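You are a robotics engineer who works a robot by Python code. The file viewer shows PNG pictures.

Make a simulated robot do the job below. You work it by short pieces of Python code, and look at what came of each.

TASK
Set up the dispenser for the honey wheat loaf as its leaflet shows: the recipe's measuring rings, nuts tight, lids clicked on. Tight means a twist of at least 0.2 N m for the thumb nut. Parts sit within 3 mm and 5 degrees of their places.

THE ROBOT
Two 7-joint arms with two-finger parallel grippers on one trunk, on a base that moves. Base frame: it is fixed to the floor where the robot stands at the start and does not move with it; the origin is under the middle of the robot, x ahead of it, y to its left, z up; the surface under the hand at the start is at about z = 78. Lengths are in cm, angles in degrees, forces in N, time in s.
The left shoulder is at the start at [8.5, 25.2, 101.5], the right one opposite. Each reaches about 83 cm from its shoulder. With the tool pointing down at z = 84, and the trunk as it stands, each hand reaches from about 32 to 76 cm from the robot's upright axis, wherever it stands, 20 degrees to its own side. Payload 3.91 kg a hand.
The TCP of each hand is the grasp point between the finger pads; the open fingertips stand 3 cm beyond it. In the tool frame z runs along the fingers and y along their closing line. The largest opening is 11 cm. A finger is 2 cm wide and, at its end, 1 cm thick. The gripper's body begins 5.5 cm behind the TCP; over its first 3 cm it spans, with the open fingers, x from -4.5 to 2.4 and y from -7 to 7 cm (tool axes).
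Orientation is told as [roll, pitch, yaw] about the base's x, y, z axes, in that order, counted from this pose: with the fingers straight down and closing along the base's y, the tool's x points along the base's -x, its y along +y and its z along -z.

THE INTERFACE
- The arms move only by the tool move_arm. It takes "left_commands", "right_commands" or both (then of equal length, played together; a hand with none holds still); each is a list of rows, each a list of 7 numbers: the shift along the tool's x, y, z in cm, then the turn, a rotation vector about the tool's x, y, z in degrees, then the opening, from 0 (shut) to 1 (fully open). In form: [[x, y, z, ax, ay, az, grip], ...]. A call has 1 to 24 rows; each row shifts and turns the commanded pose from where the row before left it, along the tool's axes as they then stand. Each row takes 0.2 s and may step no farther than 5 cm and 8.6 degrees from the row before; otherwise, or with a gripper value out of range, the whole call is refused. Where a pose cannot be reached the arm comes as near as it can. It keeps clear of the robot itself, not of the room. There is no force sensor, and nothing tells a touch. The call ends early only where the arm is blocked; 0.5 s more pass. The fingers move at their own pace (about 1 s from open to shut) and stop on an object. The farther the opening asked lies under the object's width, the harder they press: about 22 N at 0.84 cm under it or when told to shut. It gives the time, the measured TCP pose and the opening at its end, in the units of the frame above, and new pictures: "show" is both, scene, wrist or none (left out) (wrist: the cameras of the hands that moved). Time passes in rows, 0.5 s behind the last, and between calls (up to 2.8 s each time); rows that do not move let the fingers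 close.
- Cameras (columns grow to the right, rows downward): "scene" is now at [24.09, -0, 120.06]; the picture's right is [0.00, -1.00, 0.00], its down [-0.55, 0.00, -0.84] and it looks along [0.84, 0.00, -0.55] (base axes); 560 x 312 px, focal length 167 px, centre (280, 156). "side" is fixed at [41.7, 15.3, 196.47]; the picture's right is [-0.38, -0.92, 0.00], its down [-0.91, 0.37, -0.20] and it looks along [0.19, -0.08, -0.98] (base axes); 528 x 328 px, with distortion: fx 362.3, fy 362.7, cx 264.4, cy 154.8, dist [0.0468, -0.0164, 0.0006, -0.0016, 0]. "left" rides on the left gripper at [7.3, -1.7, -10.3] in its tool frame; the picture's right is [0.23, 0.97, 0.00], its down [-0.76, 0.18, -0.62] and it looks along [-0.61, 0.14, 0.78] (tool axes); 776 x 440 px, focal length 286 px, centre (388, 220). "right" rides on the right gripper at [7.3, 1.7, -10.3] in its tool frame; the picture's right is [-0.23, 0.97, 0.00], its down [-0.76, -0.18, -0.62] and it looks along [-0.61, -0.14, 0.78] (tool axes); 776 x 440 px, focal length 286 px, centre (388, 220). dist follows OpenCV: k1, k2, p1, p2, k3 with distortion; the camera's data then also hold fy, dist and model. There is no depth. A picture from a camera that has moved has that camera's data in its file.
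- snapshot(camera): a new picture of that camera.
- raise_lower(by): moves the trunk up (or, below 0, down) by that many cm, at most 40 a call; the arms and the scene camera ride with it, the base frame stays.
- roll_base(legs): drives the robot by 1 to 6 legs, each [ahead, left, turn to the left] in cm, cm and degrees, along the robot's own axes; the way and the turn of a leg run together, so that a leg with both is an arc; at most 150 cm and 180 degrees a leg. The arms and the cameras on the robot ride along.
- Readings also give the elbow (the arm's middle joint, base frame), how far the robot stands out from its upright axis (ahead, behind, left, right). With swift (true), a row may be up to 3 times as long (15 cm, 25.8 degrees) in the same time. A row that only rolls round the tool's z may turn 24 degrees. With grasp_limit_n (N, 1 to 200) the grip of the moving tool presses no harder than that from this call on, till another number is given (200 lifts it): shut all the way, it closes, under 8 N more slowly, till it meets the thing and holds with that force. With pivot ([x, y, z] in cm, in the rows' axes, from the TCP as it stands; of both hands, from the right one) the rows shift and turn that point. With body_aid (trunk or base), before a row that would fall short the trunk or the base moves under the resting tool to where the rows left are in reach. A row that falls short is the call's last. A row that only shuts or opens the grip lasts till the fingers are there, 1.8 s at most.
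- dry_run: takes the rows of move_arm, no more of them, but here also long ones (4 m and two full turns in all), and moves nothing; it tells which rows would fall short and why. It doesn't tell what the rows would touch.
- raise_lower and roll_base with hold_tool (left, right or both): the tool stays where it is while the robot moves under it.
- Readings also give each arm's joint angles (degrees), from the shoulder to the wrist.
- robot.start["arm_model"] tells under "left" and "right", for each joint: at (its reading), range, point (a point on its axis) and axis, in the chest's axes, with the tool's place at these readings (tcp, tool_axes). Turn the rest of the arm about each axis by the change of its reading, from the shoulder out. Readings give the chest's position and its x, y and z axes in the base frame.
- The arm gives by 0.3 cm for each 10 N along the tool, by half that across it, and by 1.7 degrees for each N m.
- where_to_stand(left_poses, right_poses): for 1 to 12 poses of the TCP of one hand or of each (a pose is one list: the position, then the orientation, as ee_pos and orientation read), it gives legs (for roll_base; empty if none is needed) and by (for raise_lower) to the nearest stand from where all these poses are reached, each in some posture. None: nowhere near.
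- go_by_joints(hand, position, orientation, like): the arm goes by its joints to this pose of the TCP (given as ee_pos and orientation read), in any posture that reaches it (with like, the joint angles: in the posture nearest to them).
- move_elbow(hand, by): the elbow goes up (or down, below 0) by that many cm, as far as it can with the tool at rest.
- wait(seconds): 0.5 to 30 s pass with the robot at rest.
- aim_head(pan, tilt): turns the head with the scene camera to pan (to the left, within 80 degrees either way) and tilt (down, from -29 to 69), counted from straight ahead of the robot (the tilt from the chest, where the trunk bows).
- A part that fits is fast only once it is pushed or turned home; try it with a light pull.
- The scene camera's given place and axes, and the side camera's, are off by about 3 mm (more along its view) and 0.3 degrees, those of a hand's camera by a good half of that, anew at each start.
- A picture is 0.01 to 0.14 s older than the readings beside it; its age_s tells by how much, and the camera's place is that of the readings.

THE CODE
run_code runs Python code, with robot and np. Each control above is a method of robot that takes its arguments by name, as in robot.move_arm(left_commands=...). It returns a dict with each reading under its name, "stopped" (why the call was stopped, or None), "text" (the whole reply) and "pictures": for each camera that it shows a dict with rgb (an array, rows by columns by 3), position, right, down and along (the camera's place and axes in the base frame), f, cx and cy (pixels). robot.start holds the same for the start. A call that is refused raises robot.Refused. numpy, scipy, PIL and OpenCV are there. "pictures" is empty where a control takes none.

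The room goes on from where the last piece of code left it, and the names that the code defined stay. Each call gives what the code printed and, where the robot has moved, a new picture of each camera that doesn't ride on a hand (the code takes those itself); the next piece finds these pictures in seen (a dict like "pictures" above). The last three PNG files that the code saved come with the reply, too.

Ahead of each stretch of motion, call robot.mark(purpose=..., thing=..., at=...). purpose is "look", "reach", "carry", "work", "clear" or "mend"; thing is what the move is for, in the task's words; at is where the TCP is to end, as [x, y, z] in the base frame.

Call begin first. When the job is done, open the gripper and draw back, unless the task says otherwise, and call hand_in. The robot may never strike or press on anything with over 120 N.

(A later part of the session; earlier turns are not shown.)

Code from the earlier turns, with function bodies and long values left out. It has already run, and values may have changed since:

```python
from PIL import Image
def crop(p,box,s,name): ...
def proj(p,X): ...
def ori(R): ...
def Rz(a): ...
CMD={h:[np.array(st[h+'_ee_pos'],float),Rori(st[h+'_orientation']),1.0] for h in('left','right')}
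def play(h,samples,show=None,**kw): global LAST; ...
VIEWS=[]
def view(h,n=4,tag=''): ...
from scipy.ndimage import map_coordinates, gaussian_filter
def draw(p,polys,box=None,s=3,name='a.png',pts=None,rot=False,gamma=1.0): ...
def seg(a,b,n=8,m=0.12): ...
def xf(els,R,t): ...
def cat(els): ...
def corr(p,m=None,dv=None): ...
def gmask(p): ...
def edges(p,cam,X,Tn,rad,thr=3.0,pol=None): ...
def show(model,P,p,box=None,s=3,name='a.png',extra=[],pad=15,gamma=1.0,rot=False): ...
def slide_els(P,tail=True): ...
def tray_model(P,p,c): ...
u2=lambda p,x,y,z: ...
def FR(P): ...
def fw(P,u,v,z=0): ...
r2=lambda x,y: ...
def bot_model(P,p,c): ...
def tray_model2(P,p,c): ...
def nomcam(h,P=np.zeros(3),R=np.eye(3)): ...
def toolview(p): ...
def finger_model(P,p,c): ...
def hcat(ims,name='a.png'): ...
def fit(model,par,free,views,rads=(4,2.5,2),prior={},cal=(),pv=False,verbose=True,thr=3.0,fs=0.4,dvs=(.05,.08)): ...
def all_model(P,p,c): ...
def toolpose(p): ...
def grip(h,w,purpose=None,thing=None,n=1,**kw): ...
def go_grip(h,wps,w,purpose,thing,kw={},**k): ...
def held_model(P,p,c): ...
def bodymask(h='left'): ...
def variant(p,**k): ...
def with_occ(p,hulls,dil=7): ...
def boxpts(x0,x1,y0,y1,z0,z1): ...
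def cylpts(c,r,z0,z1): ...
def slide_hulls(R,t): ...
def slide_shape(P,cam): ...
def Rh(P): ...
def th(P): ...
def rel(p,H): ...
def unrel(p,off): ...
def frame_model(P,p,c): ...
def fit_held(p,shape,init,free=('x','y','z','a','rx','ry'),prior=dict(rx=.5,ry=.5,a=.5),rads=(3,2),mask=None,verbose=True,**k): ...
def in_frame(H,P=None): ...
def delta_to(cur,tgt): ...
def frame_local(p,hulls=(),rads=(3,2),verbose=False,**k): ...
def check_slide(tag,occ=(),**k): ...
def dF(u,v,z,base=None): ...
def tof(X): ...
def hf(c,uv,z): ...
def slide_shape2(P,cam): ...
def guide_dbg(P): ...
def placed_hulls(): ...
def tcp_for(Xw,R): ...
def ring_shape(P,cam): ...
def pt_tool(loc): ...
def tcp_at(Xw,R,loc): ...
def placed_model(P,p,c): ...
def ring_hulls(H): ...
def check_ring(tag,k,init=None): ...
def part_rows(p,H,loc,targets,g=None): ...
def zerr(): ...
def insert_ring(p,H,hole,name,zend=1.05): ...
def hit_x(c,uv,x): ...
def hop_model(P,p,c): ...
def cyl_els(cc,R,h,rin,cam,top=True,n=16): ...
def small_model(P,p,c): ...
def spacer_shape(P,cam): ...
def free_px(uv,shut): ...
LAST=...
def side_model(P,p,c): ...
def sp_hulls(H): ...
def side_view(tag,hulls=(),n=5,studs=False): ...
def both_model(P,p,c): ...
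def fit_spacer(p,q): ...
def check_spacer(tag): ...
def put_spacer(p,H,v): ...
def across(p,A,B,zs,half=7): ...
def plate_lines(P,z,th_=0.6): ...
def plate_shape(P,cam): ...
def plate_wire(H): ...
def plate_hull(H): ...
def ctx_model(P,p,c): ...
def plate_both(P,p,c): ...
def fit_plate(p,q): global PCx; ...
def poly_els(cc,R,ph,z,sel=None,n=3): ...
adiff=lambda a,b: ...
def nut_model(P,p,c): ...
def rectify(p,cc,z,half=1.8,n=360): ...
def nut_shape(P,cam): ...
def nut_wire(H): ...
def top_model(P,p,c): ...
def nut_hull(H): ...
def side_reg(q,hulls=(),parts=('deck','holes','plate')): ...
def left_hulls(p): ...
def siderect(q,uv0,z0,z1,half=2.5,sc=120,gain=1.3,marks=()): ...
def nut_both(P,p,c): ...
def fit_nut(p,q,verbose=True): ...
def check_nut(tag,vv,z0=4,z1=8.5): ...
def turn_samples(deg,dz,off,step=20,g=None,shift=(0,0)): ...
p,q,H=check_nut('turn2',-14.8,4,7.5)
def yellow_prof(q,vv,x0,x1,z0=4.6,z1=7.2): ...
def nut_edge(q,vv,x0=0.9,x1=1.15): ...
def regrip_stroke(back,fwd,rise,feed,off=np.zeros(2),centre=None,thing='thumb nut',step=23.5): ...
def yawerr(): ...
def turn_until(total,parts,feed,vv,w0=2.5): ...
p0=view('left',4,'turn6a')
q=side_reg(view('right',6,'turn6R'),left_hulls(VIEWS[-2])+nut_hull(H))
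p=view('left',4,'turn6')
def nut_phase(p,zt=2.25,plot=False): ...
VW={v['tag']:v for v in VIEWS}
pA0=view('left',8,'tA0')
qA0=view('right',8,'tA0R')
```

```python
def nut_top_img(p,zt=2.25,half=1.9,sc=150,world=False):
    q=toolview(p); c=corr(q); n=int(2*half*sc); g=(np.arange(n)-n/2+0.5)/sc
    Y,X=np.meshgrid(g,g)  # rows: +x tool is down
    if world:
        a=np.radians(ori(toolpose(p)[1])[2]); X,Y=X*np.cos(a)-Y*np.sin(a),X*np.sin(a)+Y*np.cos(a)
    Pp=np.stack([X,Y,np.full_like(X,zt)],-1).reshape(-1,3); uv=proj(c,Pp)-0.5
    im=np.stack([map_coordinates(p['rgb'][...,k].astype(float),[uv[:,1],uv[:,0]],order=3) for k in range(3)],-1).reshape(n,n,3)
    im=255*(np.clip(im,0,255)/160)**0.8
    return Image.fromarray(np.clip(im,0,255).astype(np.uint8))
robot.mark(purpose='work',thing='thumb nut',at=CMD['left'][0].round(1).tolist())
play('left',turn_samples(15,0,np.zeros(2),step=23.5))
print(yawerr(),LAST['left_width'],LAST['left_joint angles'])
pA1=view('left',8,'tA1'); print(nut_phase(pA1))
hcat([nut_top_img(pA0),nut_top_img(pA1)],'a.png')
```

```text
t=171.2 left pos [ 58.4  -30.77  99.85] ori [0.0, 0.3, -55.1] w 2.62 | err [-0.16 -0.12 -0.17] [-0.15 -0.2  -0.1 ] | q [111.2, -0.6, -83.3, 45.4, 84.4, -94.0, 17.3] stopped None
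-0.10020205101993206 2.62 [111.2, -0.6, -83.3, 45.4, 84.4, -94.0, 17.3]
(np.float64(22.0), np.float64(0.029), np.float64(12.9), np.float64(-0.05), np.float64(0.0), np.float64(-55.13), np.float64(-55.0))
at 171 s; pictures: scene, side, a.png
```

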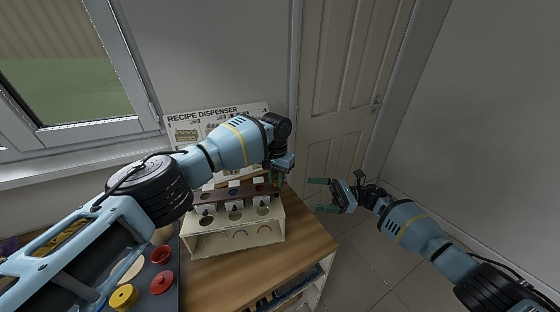

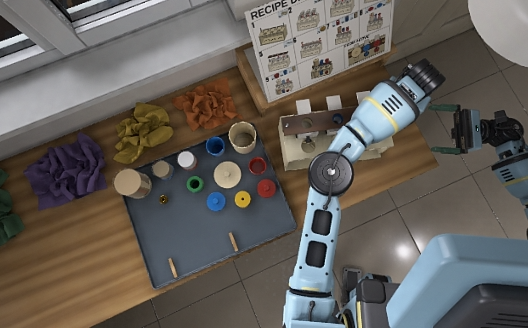

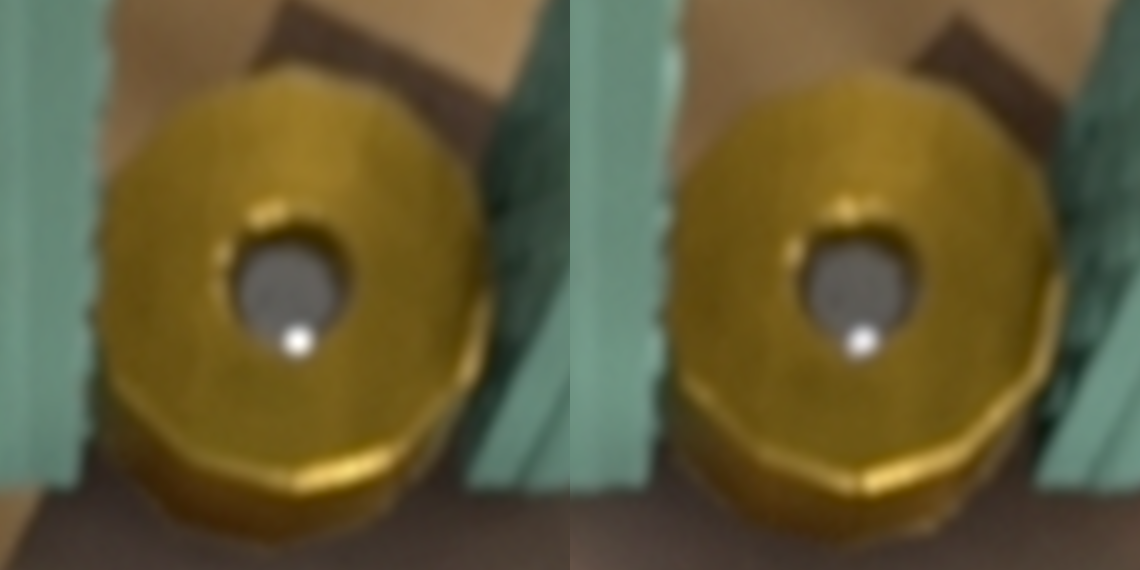

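```python
tags=[v['tag'] for v in VIEWS[-26:] if v['hand']=='left']; print(tags)
vs=[v for v in VIEWS[-26:] if v['hand']=='left'][-8:]
for v in vs: print(v['tag'],np.round(ori(v['Rt']),1),np.round(ori(v['cmd'][1]),1),v['width'],np.round(v['tcp'],2),np.round(v['cmd'][0],2))
ims=[nut_top_img(v,sc=100) for v in vs]
w=Image.new('RGB',(380*4,760))
for i,im in enumerate(ims): w.paste(im,(380*(i%4),380*(i//4)))
w.save('a.png')
```

```text
['hovN2b', 'onN2', 'onN2b', 'onN2c', 'turn1', 'turn2', 'turn3', 'turn4', 'turn5a', 'turn5', 'turn6a', 'turn6', 'tA0', 'tA1']
turn3 [ -0.1  -0.6 124.5] [  0.1  -0.5 125. ] 2.52 [ 58.34 -30.62 100.06] [ 58.56 -30.65 100.  ]
turn4 [ -0.2  -0.4 124.4] [  0.1  -0.5 125. ] 2.5 [ 58.3  -30.54  99.98] [ 58.56 -30.65  99.98]
turn5a [ 0.5 -0.6 94.8] [ 0.3 -0.4 95. ] 2.55 [ 58.39 -30.64 100.09] [ 58.56 -30.65 100.08]
turn5 [ -0.2  -0.5 124.7] [  0.1  -0.5 125. ] 2.5 [ 58.37 -30.61  99.96] [ 58.56 -30.65  99.93]
turn6a [ 0.6  0.2 34.9] [ 0.5  0.1 35. ] 2.59 [ 58.48 -30.71  99.9 ] [ 58.56 -30.65 100.03]
turn6 [  0.2   0.4 -40.2] [  0.1   0.5 -40. ] 2.62 [ 58.42 -30.76  99.85] [ 58.56 -30.65 100.02]
tA0 [  0.2   0.4 -40.2] [  0.1   0.5 -40. ] 2.62 [ 58.42 -30.76  99.85] [ 58.56 -30.65 100.02]
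tA1 [  0.    0.3 -55.1] [ -0.1   0.5 -55. ] 2.62 [ 58.4  -30.77  99.85] [ 58.56 -30.65 100.02]
at 171 s; pictures: a.png
```

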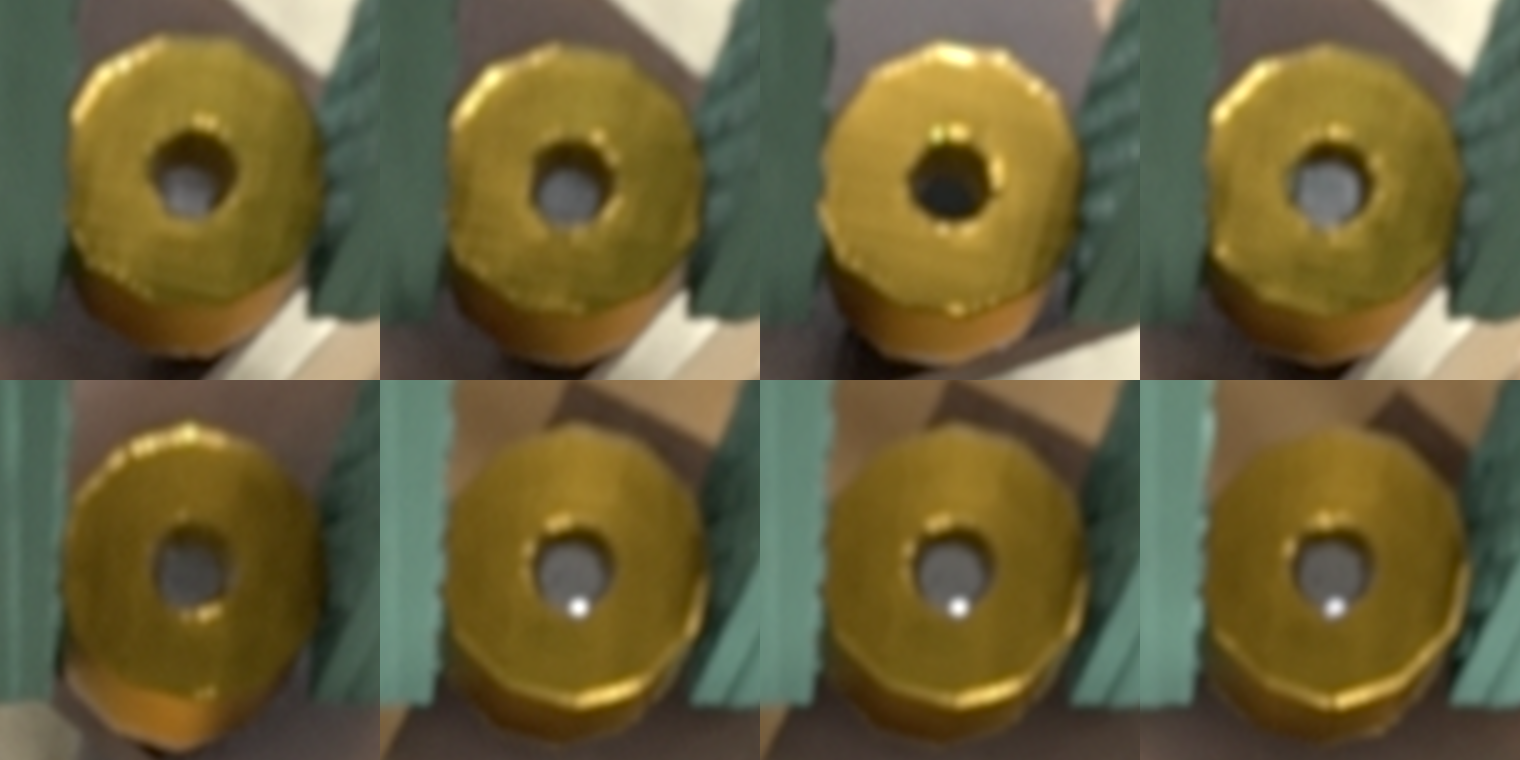

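```python
play('left',turn_samples(75,-0.02,np.zeros(2),step=23.5))
print(yawerr(),LAST['left_width'],LAST['left_joint angles'])
pA2=view('left',8,'tA2')
qA2=side_reg(view('right',6,'tA2R'),left_hulls(pA2)); print('edge',nut_edge(qA2,-14.8),qA2['dv'])
hcat([nut_top_img(pA1),nut_top_img(pA2)],'a.png')
siderect(qA2,(0,-14.8),4,7.5,sc=160).save('b.png')
```

```text
t=172.8 left pos [ 58.46 -30.64  99.79] ori [-0.7, -0.1, -130.2] w 2.53 | err [-0.1   0.01 -0.21] [-0.02  0.23 -0.2 ] | q [111.6, -0.5, -83.9, 45.4, 85.3, -94.0, -58.0] stopped None
-0.1997569448042674 2.53 [111.6, -0.5, -83.9, 45.4, 85.3, -94.0, -58.0]
edge 5.042 [-0.09 -0.04  0.12 -0.13  0.01  0.01]
at 173 s; pictures: scene, side, a.png, b.png
```

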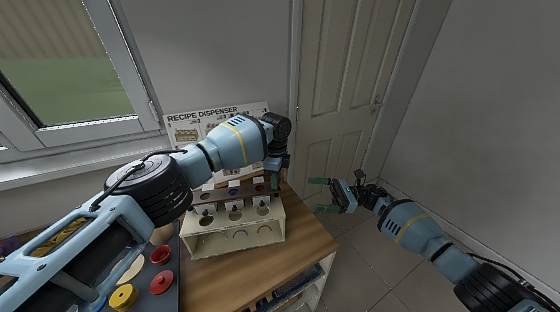

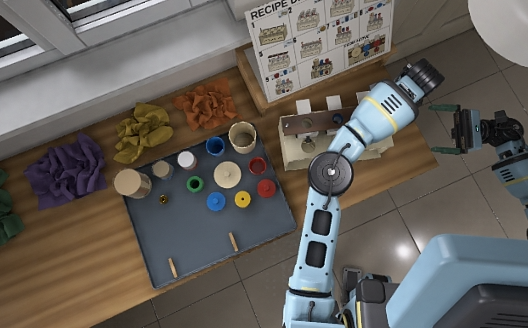

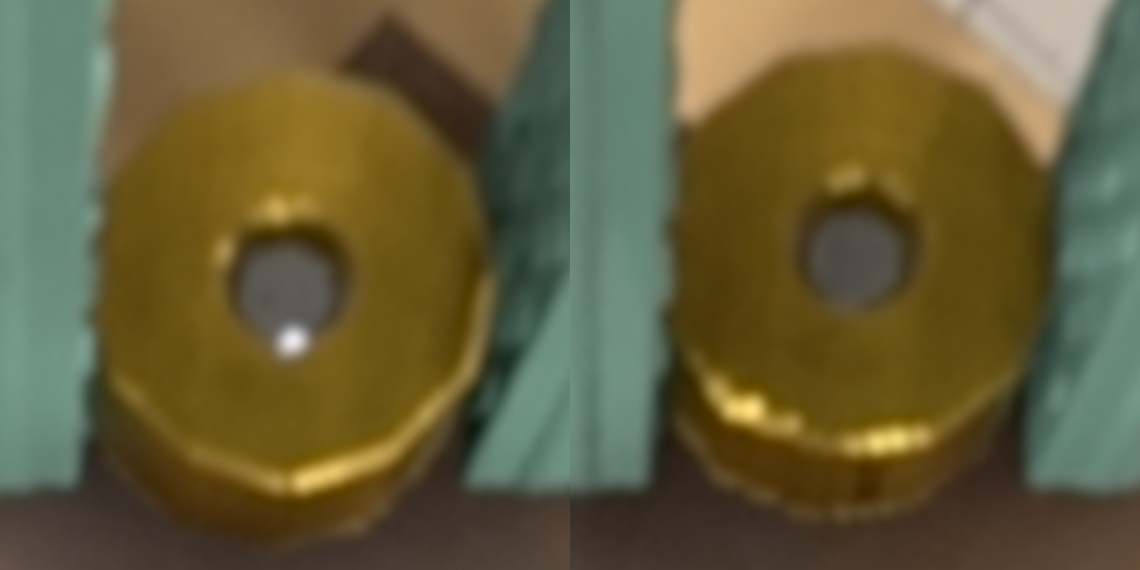

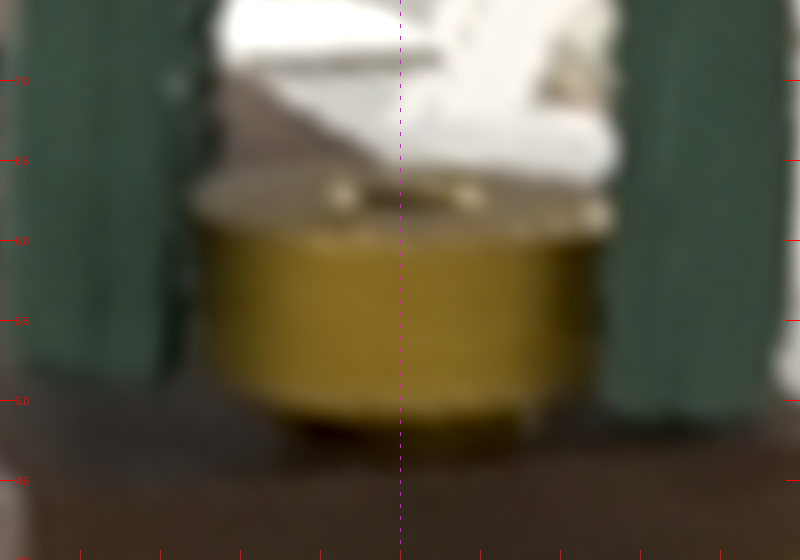

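```python
play('left',turn_samples(15,0,np.zeros(2),step=23.5))
print(yawerr(),LAST['left_width'],LAST['left_joint angles'])
pA3=view('left',8,'tA3')
qA3=side_reg(view('right',6,'tA3R'),left_hulls(pA3)); print('edge',nut_edge(qA3,-14.8),qA3['dv'])
hcat([nut_top_img(pA2),nut_top_img(pA3)],'a.png')
hcat([siderect(qA2,(0,-14.8),4,7.5,sc=140),siderect(qA3,(0,-14.8),4,7.5,sc=140)],'b.png')
```

```text
t=173.6 left pos [ 58.38 -30.66  99.85] ori [-0.4, 0.1, -145.1] w 2.51 | err [-0.18 -0.01 -0.15] [-0.01 -0.22 -0.1 ] | q [111.5, -0.4, -83.6, 45.9, 84.6, -94.1, -72.3] stopped None
-0.10038553271157392 2.51 [111.5, -0.4, -83.6, 45.9, 84.6, -94.1, -72.3]
edge 4.947 [-0.07 -0.04  0.16 -0.14  0.    0.02]
at 174 s; pictures: scene, side, a.png, b.png
```

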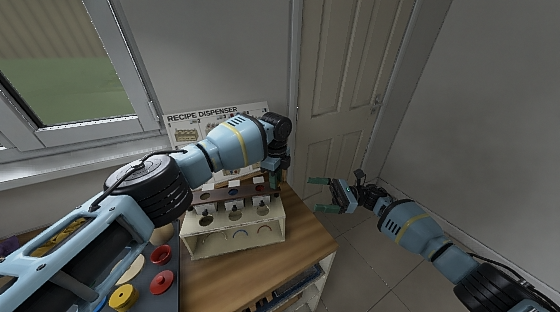

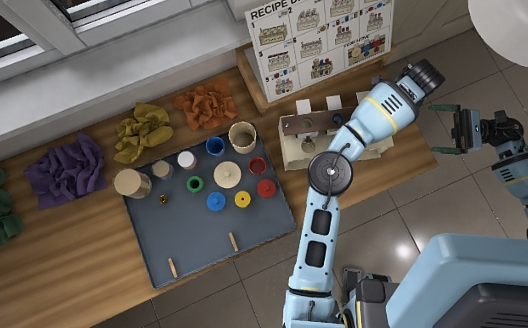

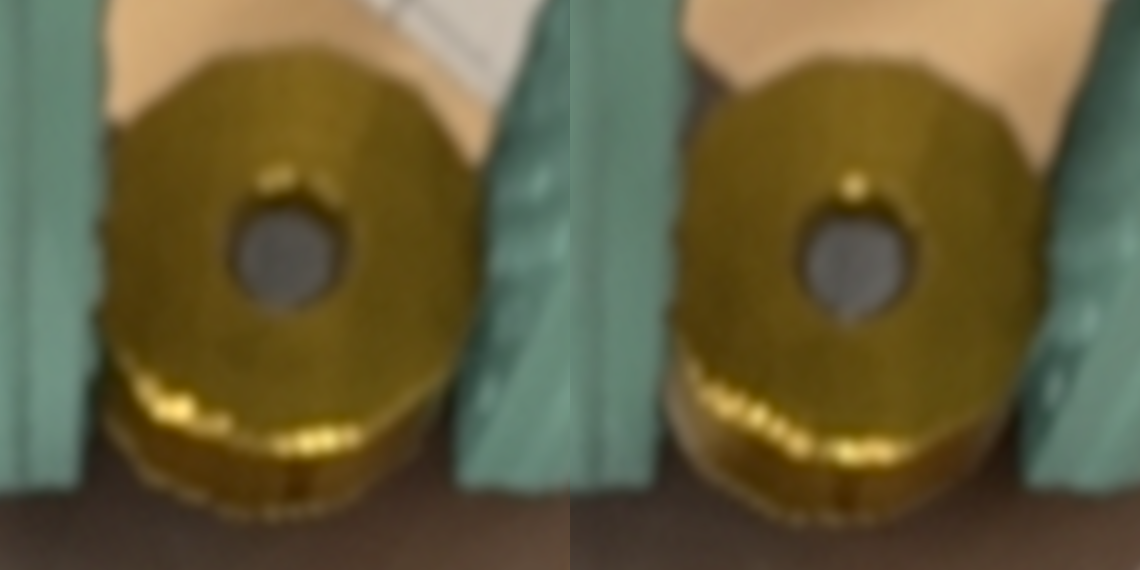

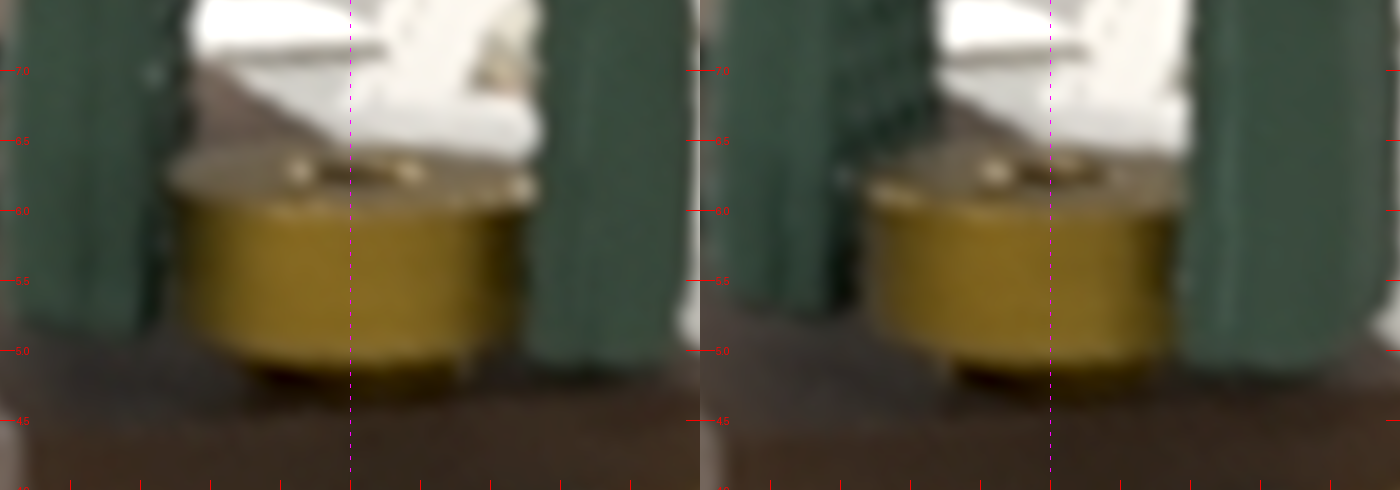

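```python
play('left',turn_samples(22,0,np.zeros(2),step=23.5))
print(yawerr(),LAST['left_width'],LAST['left_joint angles'])
pA4=view('left',8,'tA4')
qA4=side_reg(view('right',6,'tA4R'),left_hulls(pA4)); print('edge',nut_edge(qA4,-14.8),qA4['dv'])
hcat([nut_top_img(pA3),nut_top_img(pA4)],'a.png')
hcat([siderect(qA3,(0,-14.8),4,7.5,sc=140),siderect(qA4,(0,-14.8),4,7.5,sc=140)],'b.png')
```

```text
t=174.4 left pos [ 58.3  -30.56  99.96] ori [-0.5, 0.0, -167.1] w 2.61 | err [-0.26  0.09 -0.04] [ 0.09 -0.26 -0.1 ] | q [111.9, -0.6, -85.0, 45.5, 86.0, -93.5, -94.5] stopped None
-0.10118345325366926 2.61 [111.9, -0.6, -85.0, 45.5, 86.0, -93.5, -94.5]
edge 4.781 [-0.08 -0.05  0.19 -0.14  0.01 -0.01]
at 174 s; pictures: scene, side, a.png, b.png
```

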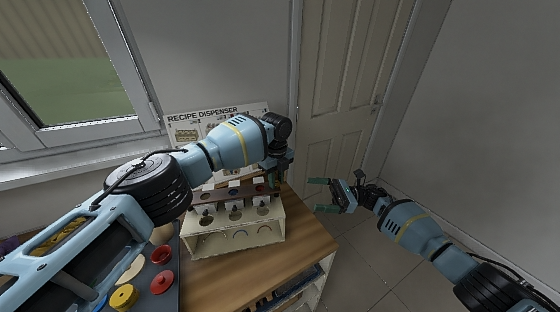

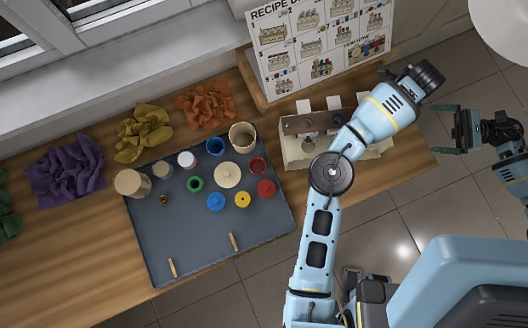

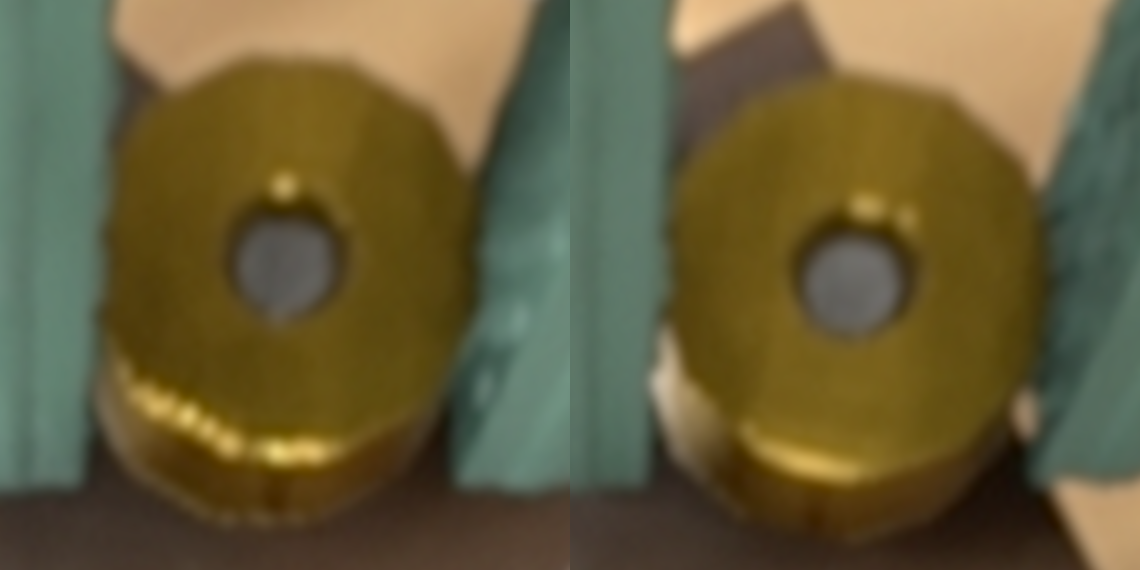

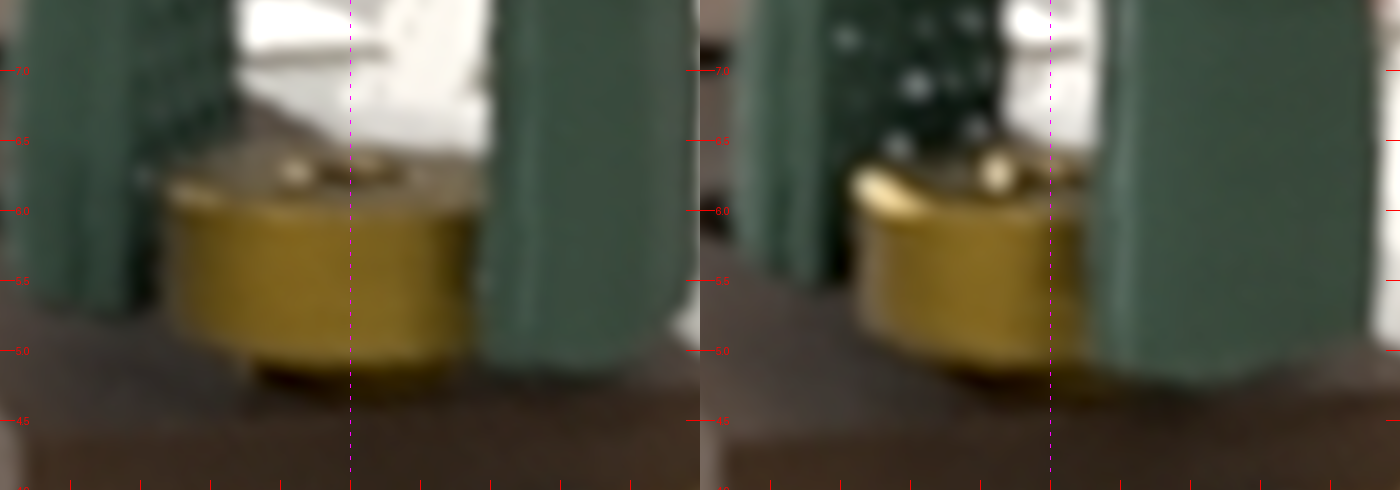

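```python
play('left',turn_samples(22,0,np.zeros(2),step=23.5))
print(yawerr(),LAST['left_width'],LAST['left_joint angles'])
pA5=view('left',8,'tA5')
qA5=side_reg(view('right',6,'tA5R'),left_hulls(pA5)); print(qA5['dv'])
hcat([nut_top_img(pA4),nut_top_img(pA5)],'a.png')
hcat([siderect(qA4,(0,-14.8),4,7.5,sc=140),siderect(qA5,(0,-14.8),4,7.5,sc=140)],'b.png')
```

```text
t=175.2 left pos [ 58.38 -30.62 100.02] ori [-0.1, -0.2, 170.6] w 2.52 | err [-0.18  0.03  0.02] [-0.26 -0.19 -0.4 ] | q [111.6, -0.4, -84.2, 45.7, 85.3, -93.8, -116.9] stopped None
-0.39996954680313546 2.52 [111.6, -0.4, -84.2, 45.7, 85.3, -93.8, -116.9]
[-0.06 -0.04  0.13 -0.16  0.    0.02]
at 175 s; pictures: scene, side, a.png, b.png
```

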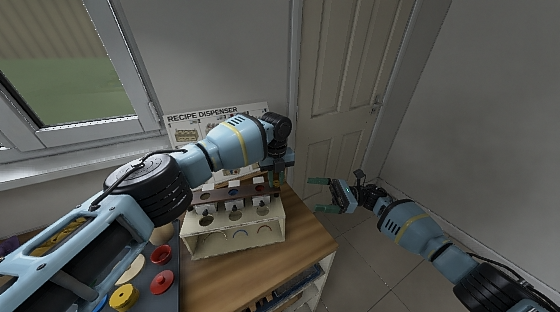

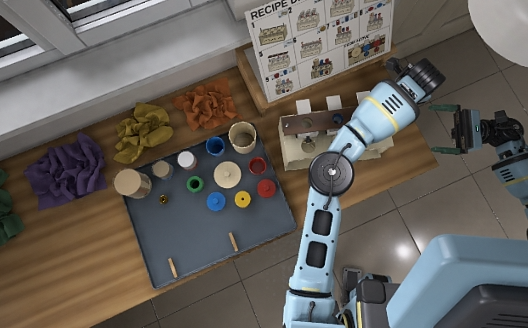

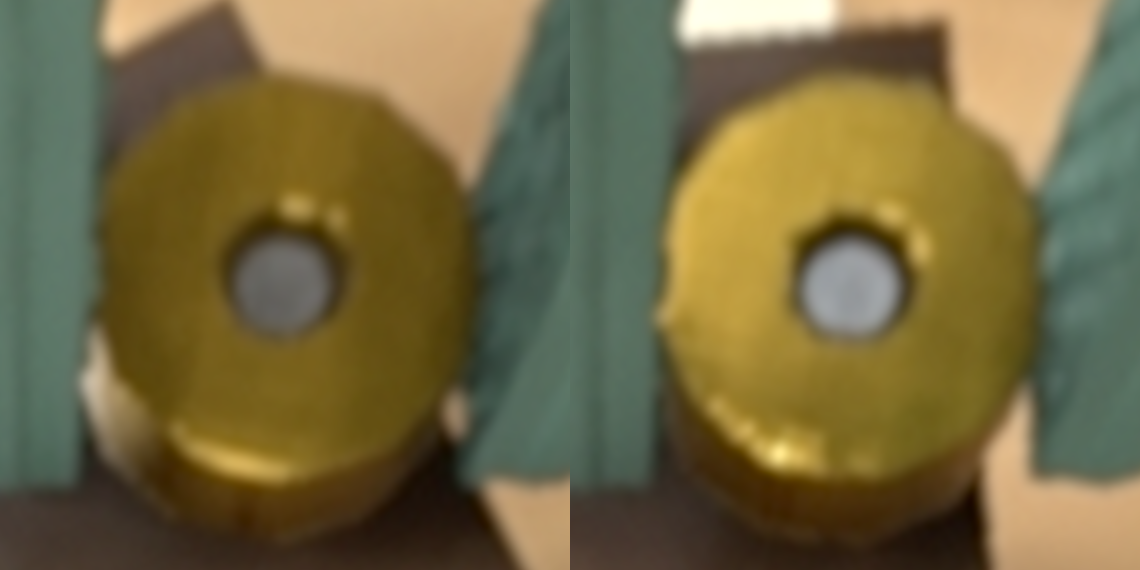

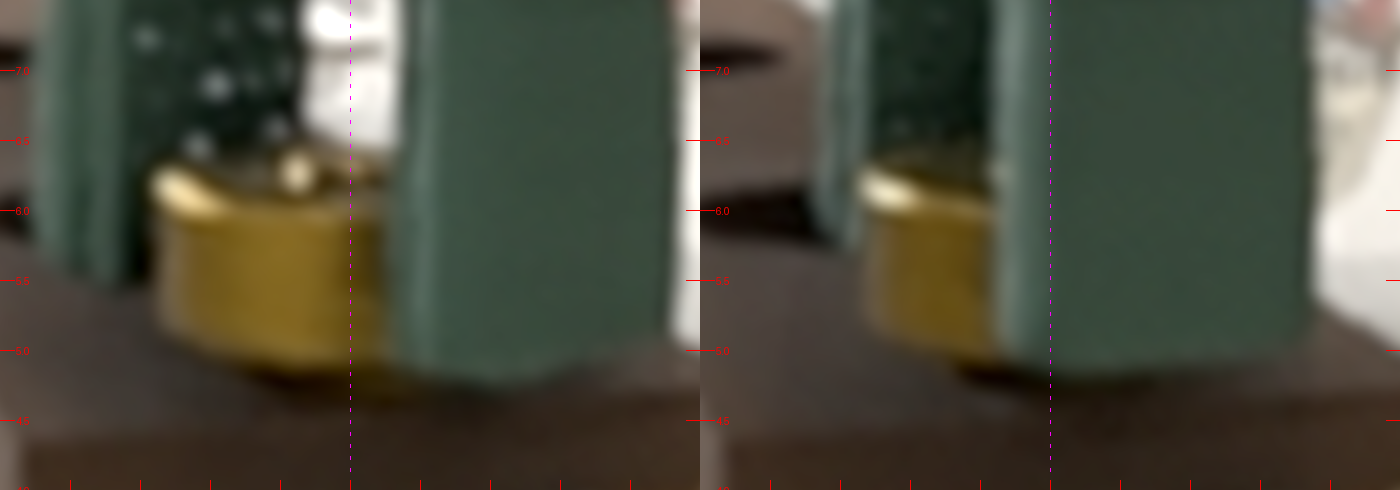

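```python
def nut_tex(p,zt=2.25,half=1.9,sc=100,gain=14):
    im=np.asarray(nut_top_img(p,zt,half,sc)).astype(float)[...,:2].mean(-1)
    q=toolview(p); c=corr(q); n=int(2*half*sc); g=(np.arange(n)-n/2+0.5)/sc
    Y,X=np.meshgrid(g,g); uv=proj(c,np.stack([X,Y,np.full_like(X,zt)],-1).reshape(-1,3))-0.5
    y=np.log(p['rgb'].astype(float)[...,:2].mean(-1)+5); hp=y-gaussian_filter(y,1.5)
    im=map_coordinates(hp,[uv[:,1],uv[:,0]],order=3).reshape(n,n)
    return Image.fromarray(np.clip(128+im*gain*255,0,255).astype(np.uint8)).convert('RGB')
pA5b=view('left',24,'tA5b')
VW={v['tag']:v for v in VIEWS}
vs=[VW[t] for t in ['turn3','turn4','turn5a','turn5','turn6a','tA0','tA1','tA2','tA3','tA4','tA5','tA5b']]
w=Image.new('RGB',(380*4,380*3))
for i,v in enumerate(vs): w.paste(nut_tex(v),(380*(i%4),380*(i//4)))
w.save('a.png'); print(pA5b['rgb'].dtype)
```

```text
uint8
at 175 s; pictures: a.png
```

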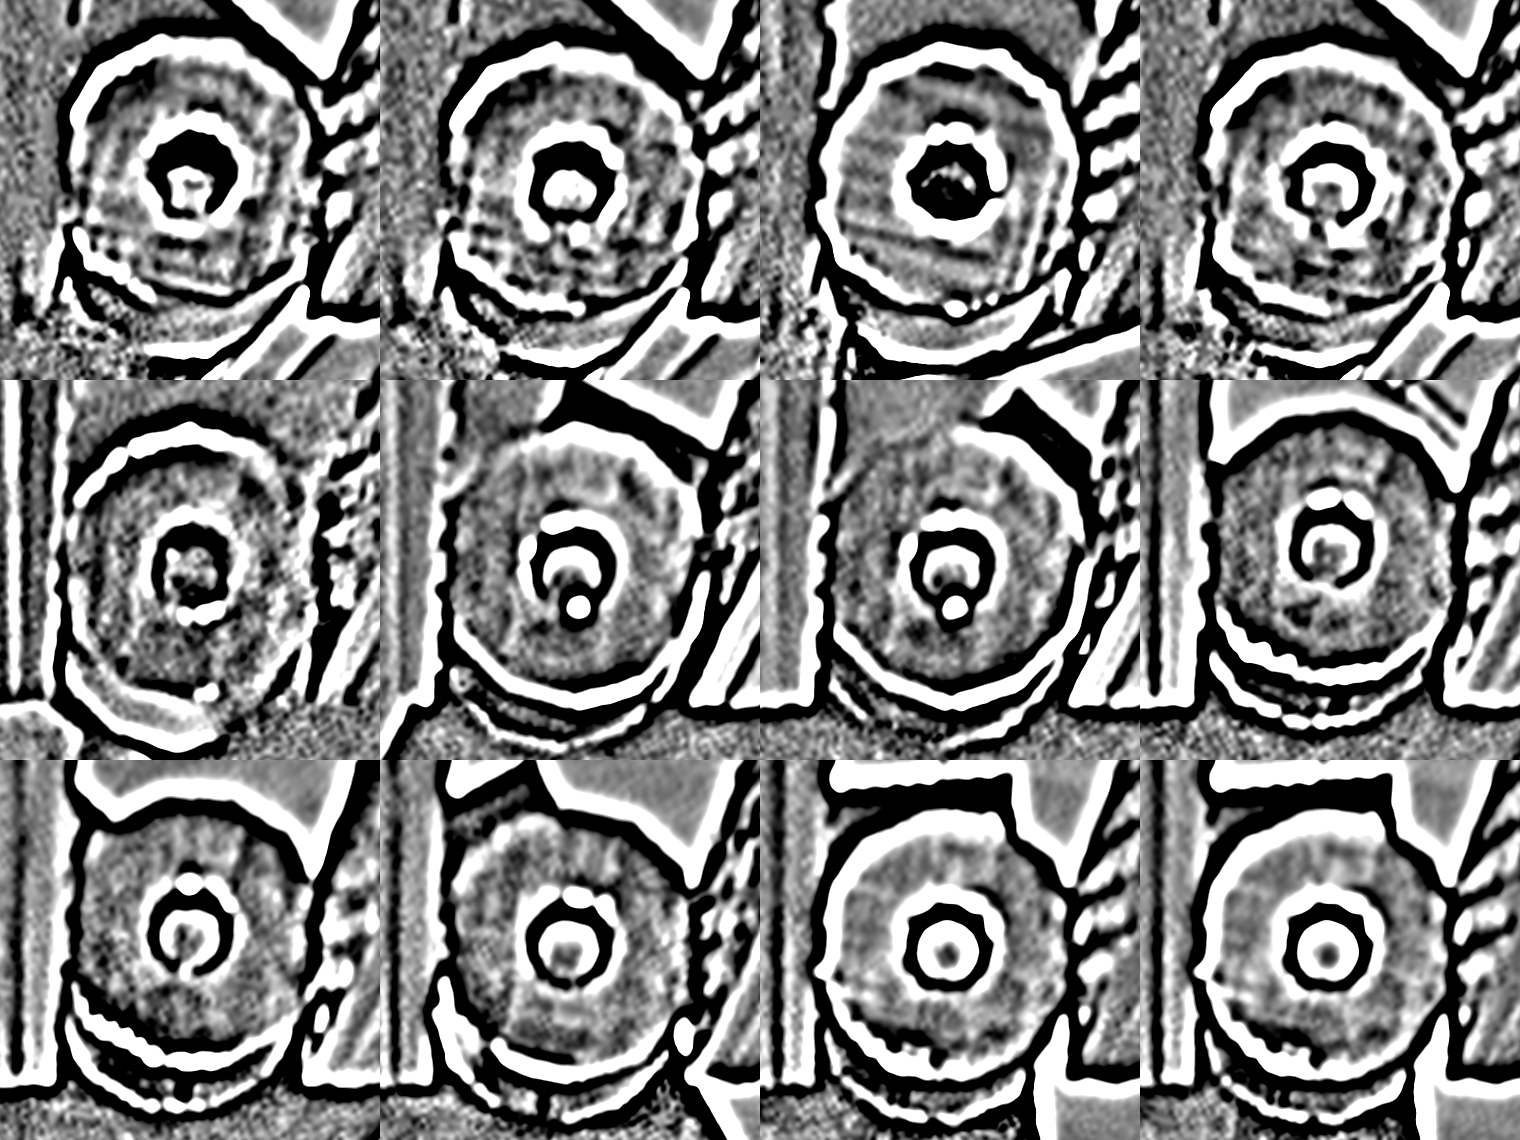

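```python
play('left',turn_samples(15,0,np.zeros(2),step=23.5))
print(yawerr(),LAST['left_width'],LAST['left_joint angles'])
pA6=view('left',8,'tA6')
qA6=side_reg(view('right',6,'tA6R'),left_hulls(pA6)); print(qA6['dv'])
hcat([nut_top_img(pA5b,sc=180),nut_top_img(pA6,sc=180)],'a.png')
hcat([siderect(qA5,(0,-14.8),4,7.5,sc=140),siderect(qA6,(0,-14.8),4,7.5,sc=140)],'b.png')
```

```text
t=175.9 left pos [ 58.41 -30.63 100.03] ori [0.1, -0.4, 155.8] w 2.59 | err [-0.15  0.02  0.03] [-0.32  0.04 -0.2 ] | q [111.4, -0.5, -83.6, 45.5, 85.0, -93.9, -131.7] stopped None
-0.19848990038077682 2.59 [111.4, -0.5, -83.6, 45.5, 85.0, -93.9, -131.7]
[-0.07 -0.04  0.14 -0.15 -0.    0.  ]
at 176 s; pictures: scene, side, a.png, b.png
```

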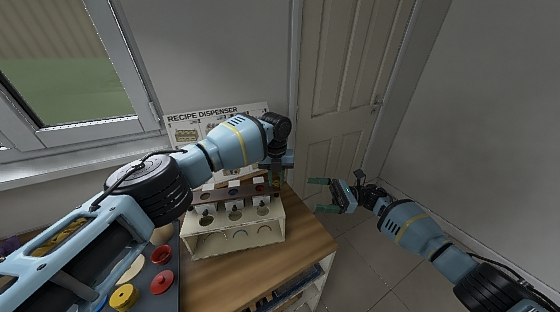

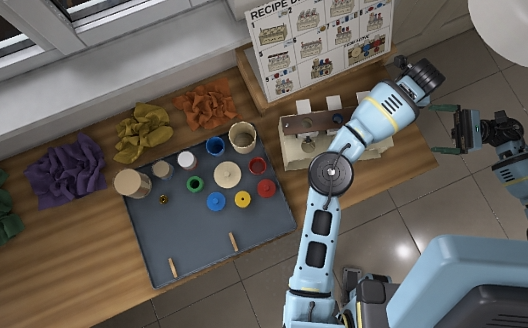

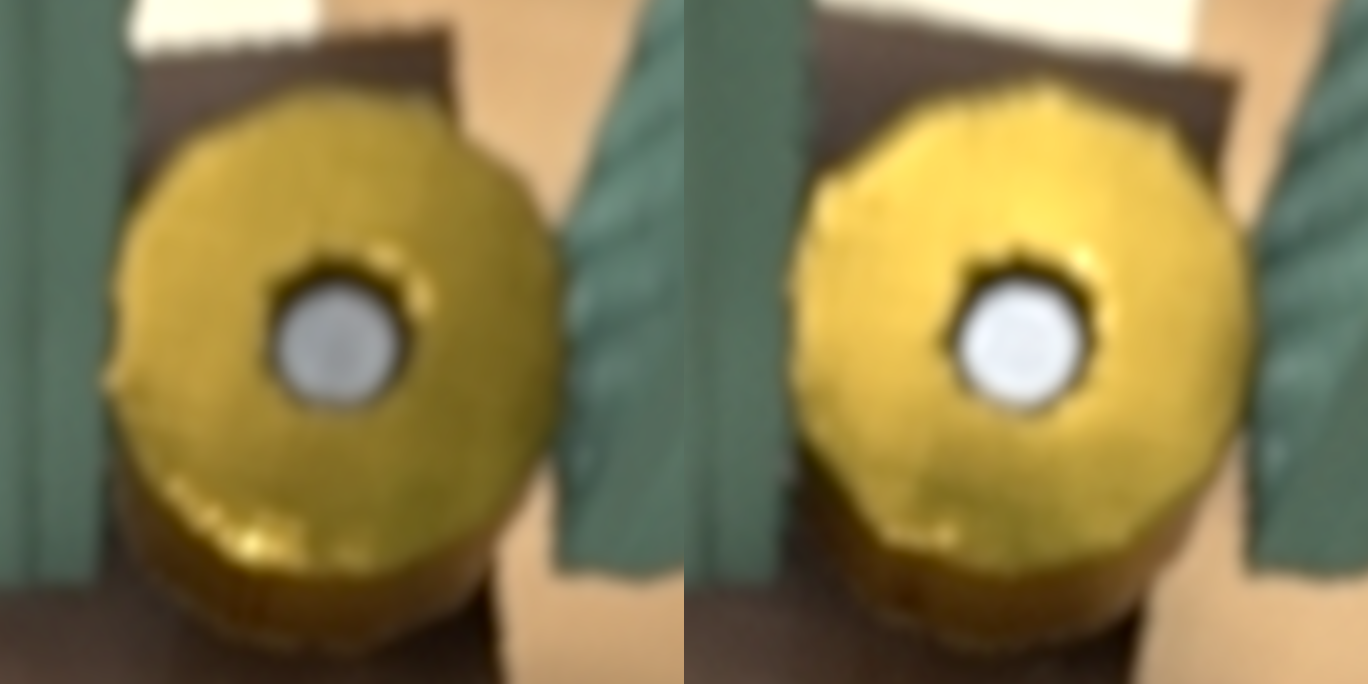

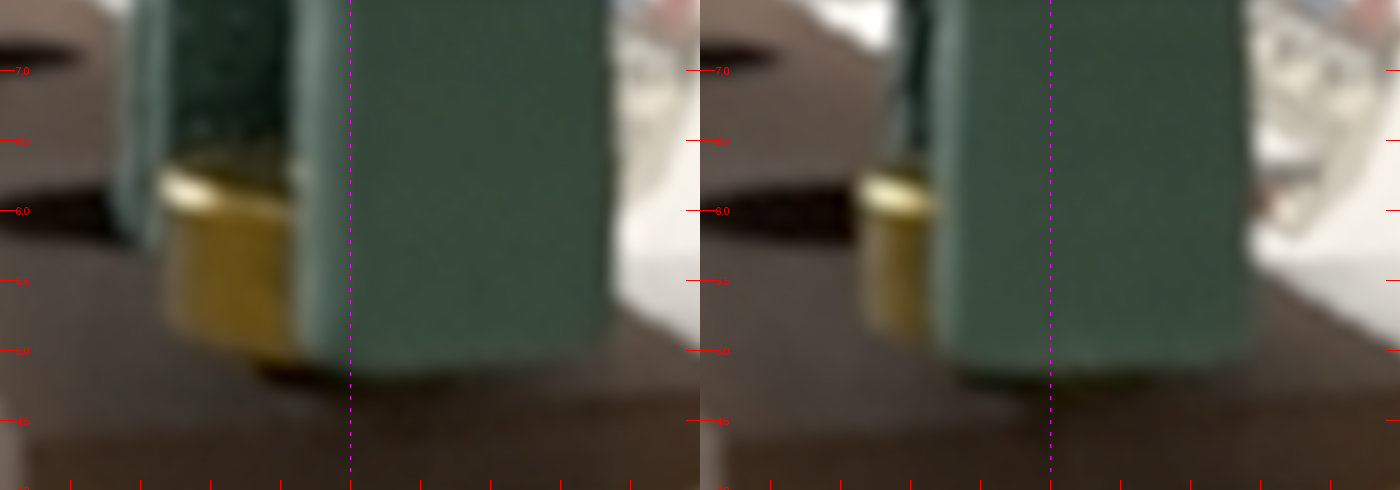

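```python
P0_,R0__,g0_=CMD['left']
play('left',[(P0_,R0__@Rz(14),g0_),(P0_,R0__@Rz(37),g0_)])
print(yawerr(),LAST['left_width'],LAST['left_joint angles'])
pA7=view('left',8,'tA7')
qA7=side_reg(view('right',6,'tA7R'),left_hulls(pA7)); print(qA7['dv'])
hcat([nut_top_img(pA6,sc=180),nut_top_img(pA7,sc=180)],'a.png')
```

```text
t=176.8 left pos [ 58.38 -30.62 100.02] ori [0.3, -0.8, 118.6] w 2.61 | err [-0.18  0.03  0.02] [ 0.16  0.28 -0.4 ] | q [112.8, -0.8, -85.7, 44.8, 87.3, -93.6, -169.3] stopped None
-0.3974632293332553 2.61 [112.8, -0.8, -85.7, 44.8, 87.3, -93.6, -169.3]
[-0.12  0.06  0.09 -0.08 -0.03  0.02]
at 177 s; pictures: scene, side, a.png
```

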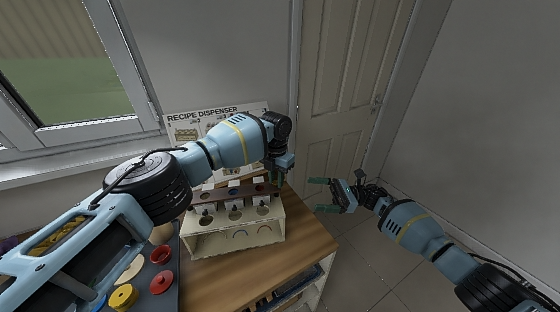

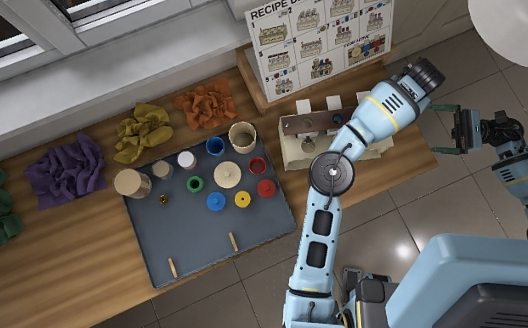

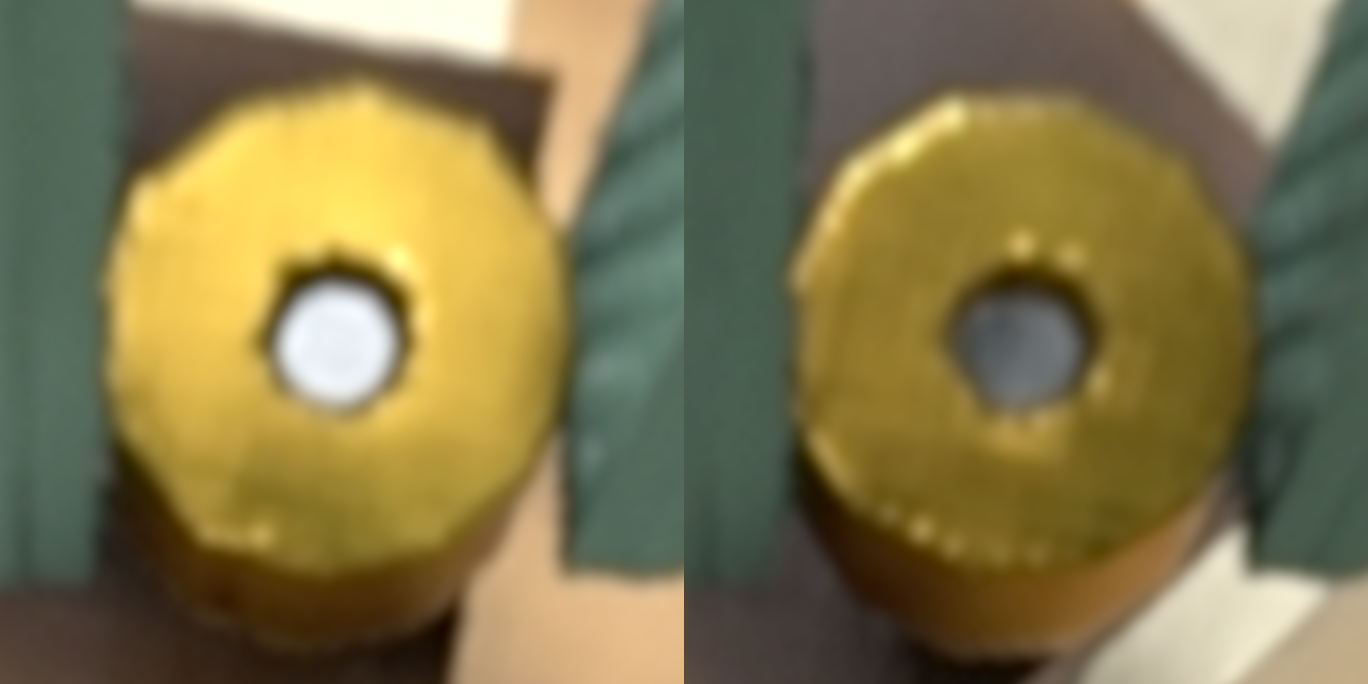

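```python
grip('left',3.4,'clear','thumb nut')
print(yawerr(),LAST['left_width'],LAST['left_joint angles'])
pA8=view('left',8,'tA8')
hcat([crop(pA7,(0,0,776,440),1,'x.png'),crop(pA8,(0,0,776,440),1,'x.png')],'a.png')
hcat([nut_top_img(pA7,sc=150),nut_top_img(pA8,sc=150)],'b.png')
```

```text
t=178.1 left pos [ 58.45 -30.67  99.78] ori [0.0, -0.3, 118.5] w 3.4 | err [-0.11 -0.02 -0.22] [-0.13 -0.22 -0.5 ] | q [112.7, -0.5, -85.8, 45.3, 87.0, -93.2, -169.1] stopped None
-0.5003461015698032 3.4 [112.7, -0.5, -85.8, 45.3, 87.0, -93.2, -169.1]
at 178 s; pictures: scene, side, x.png, a.png, b.png
```

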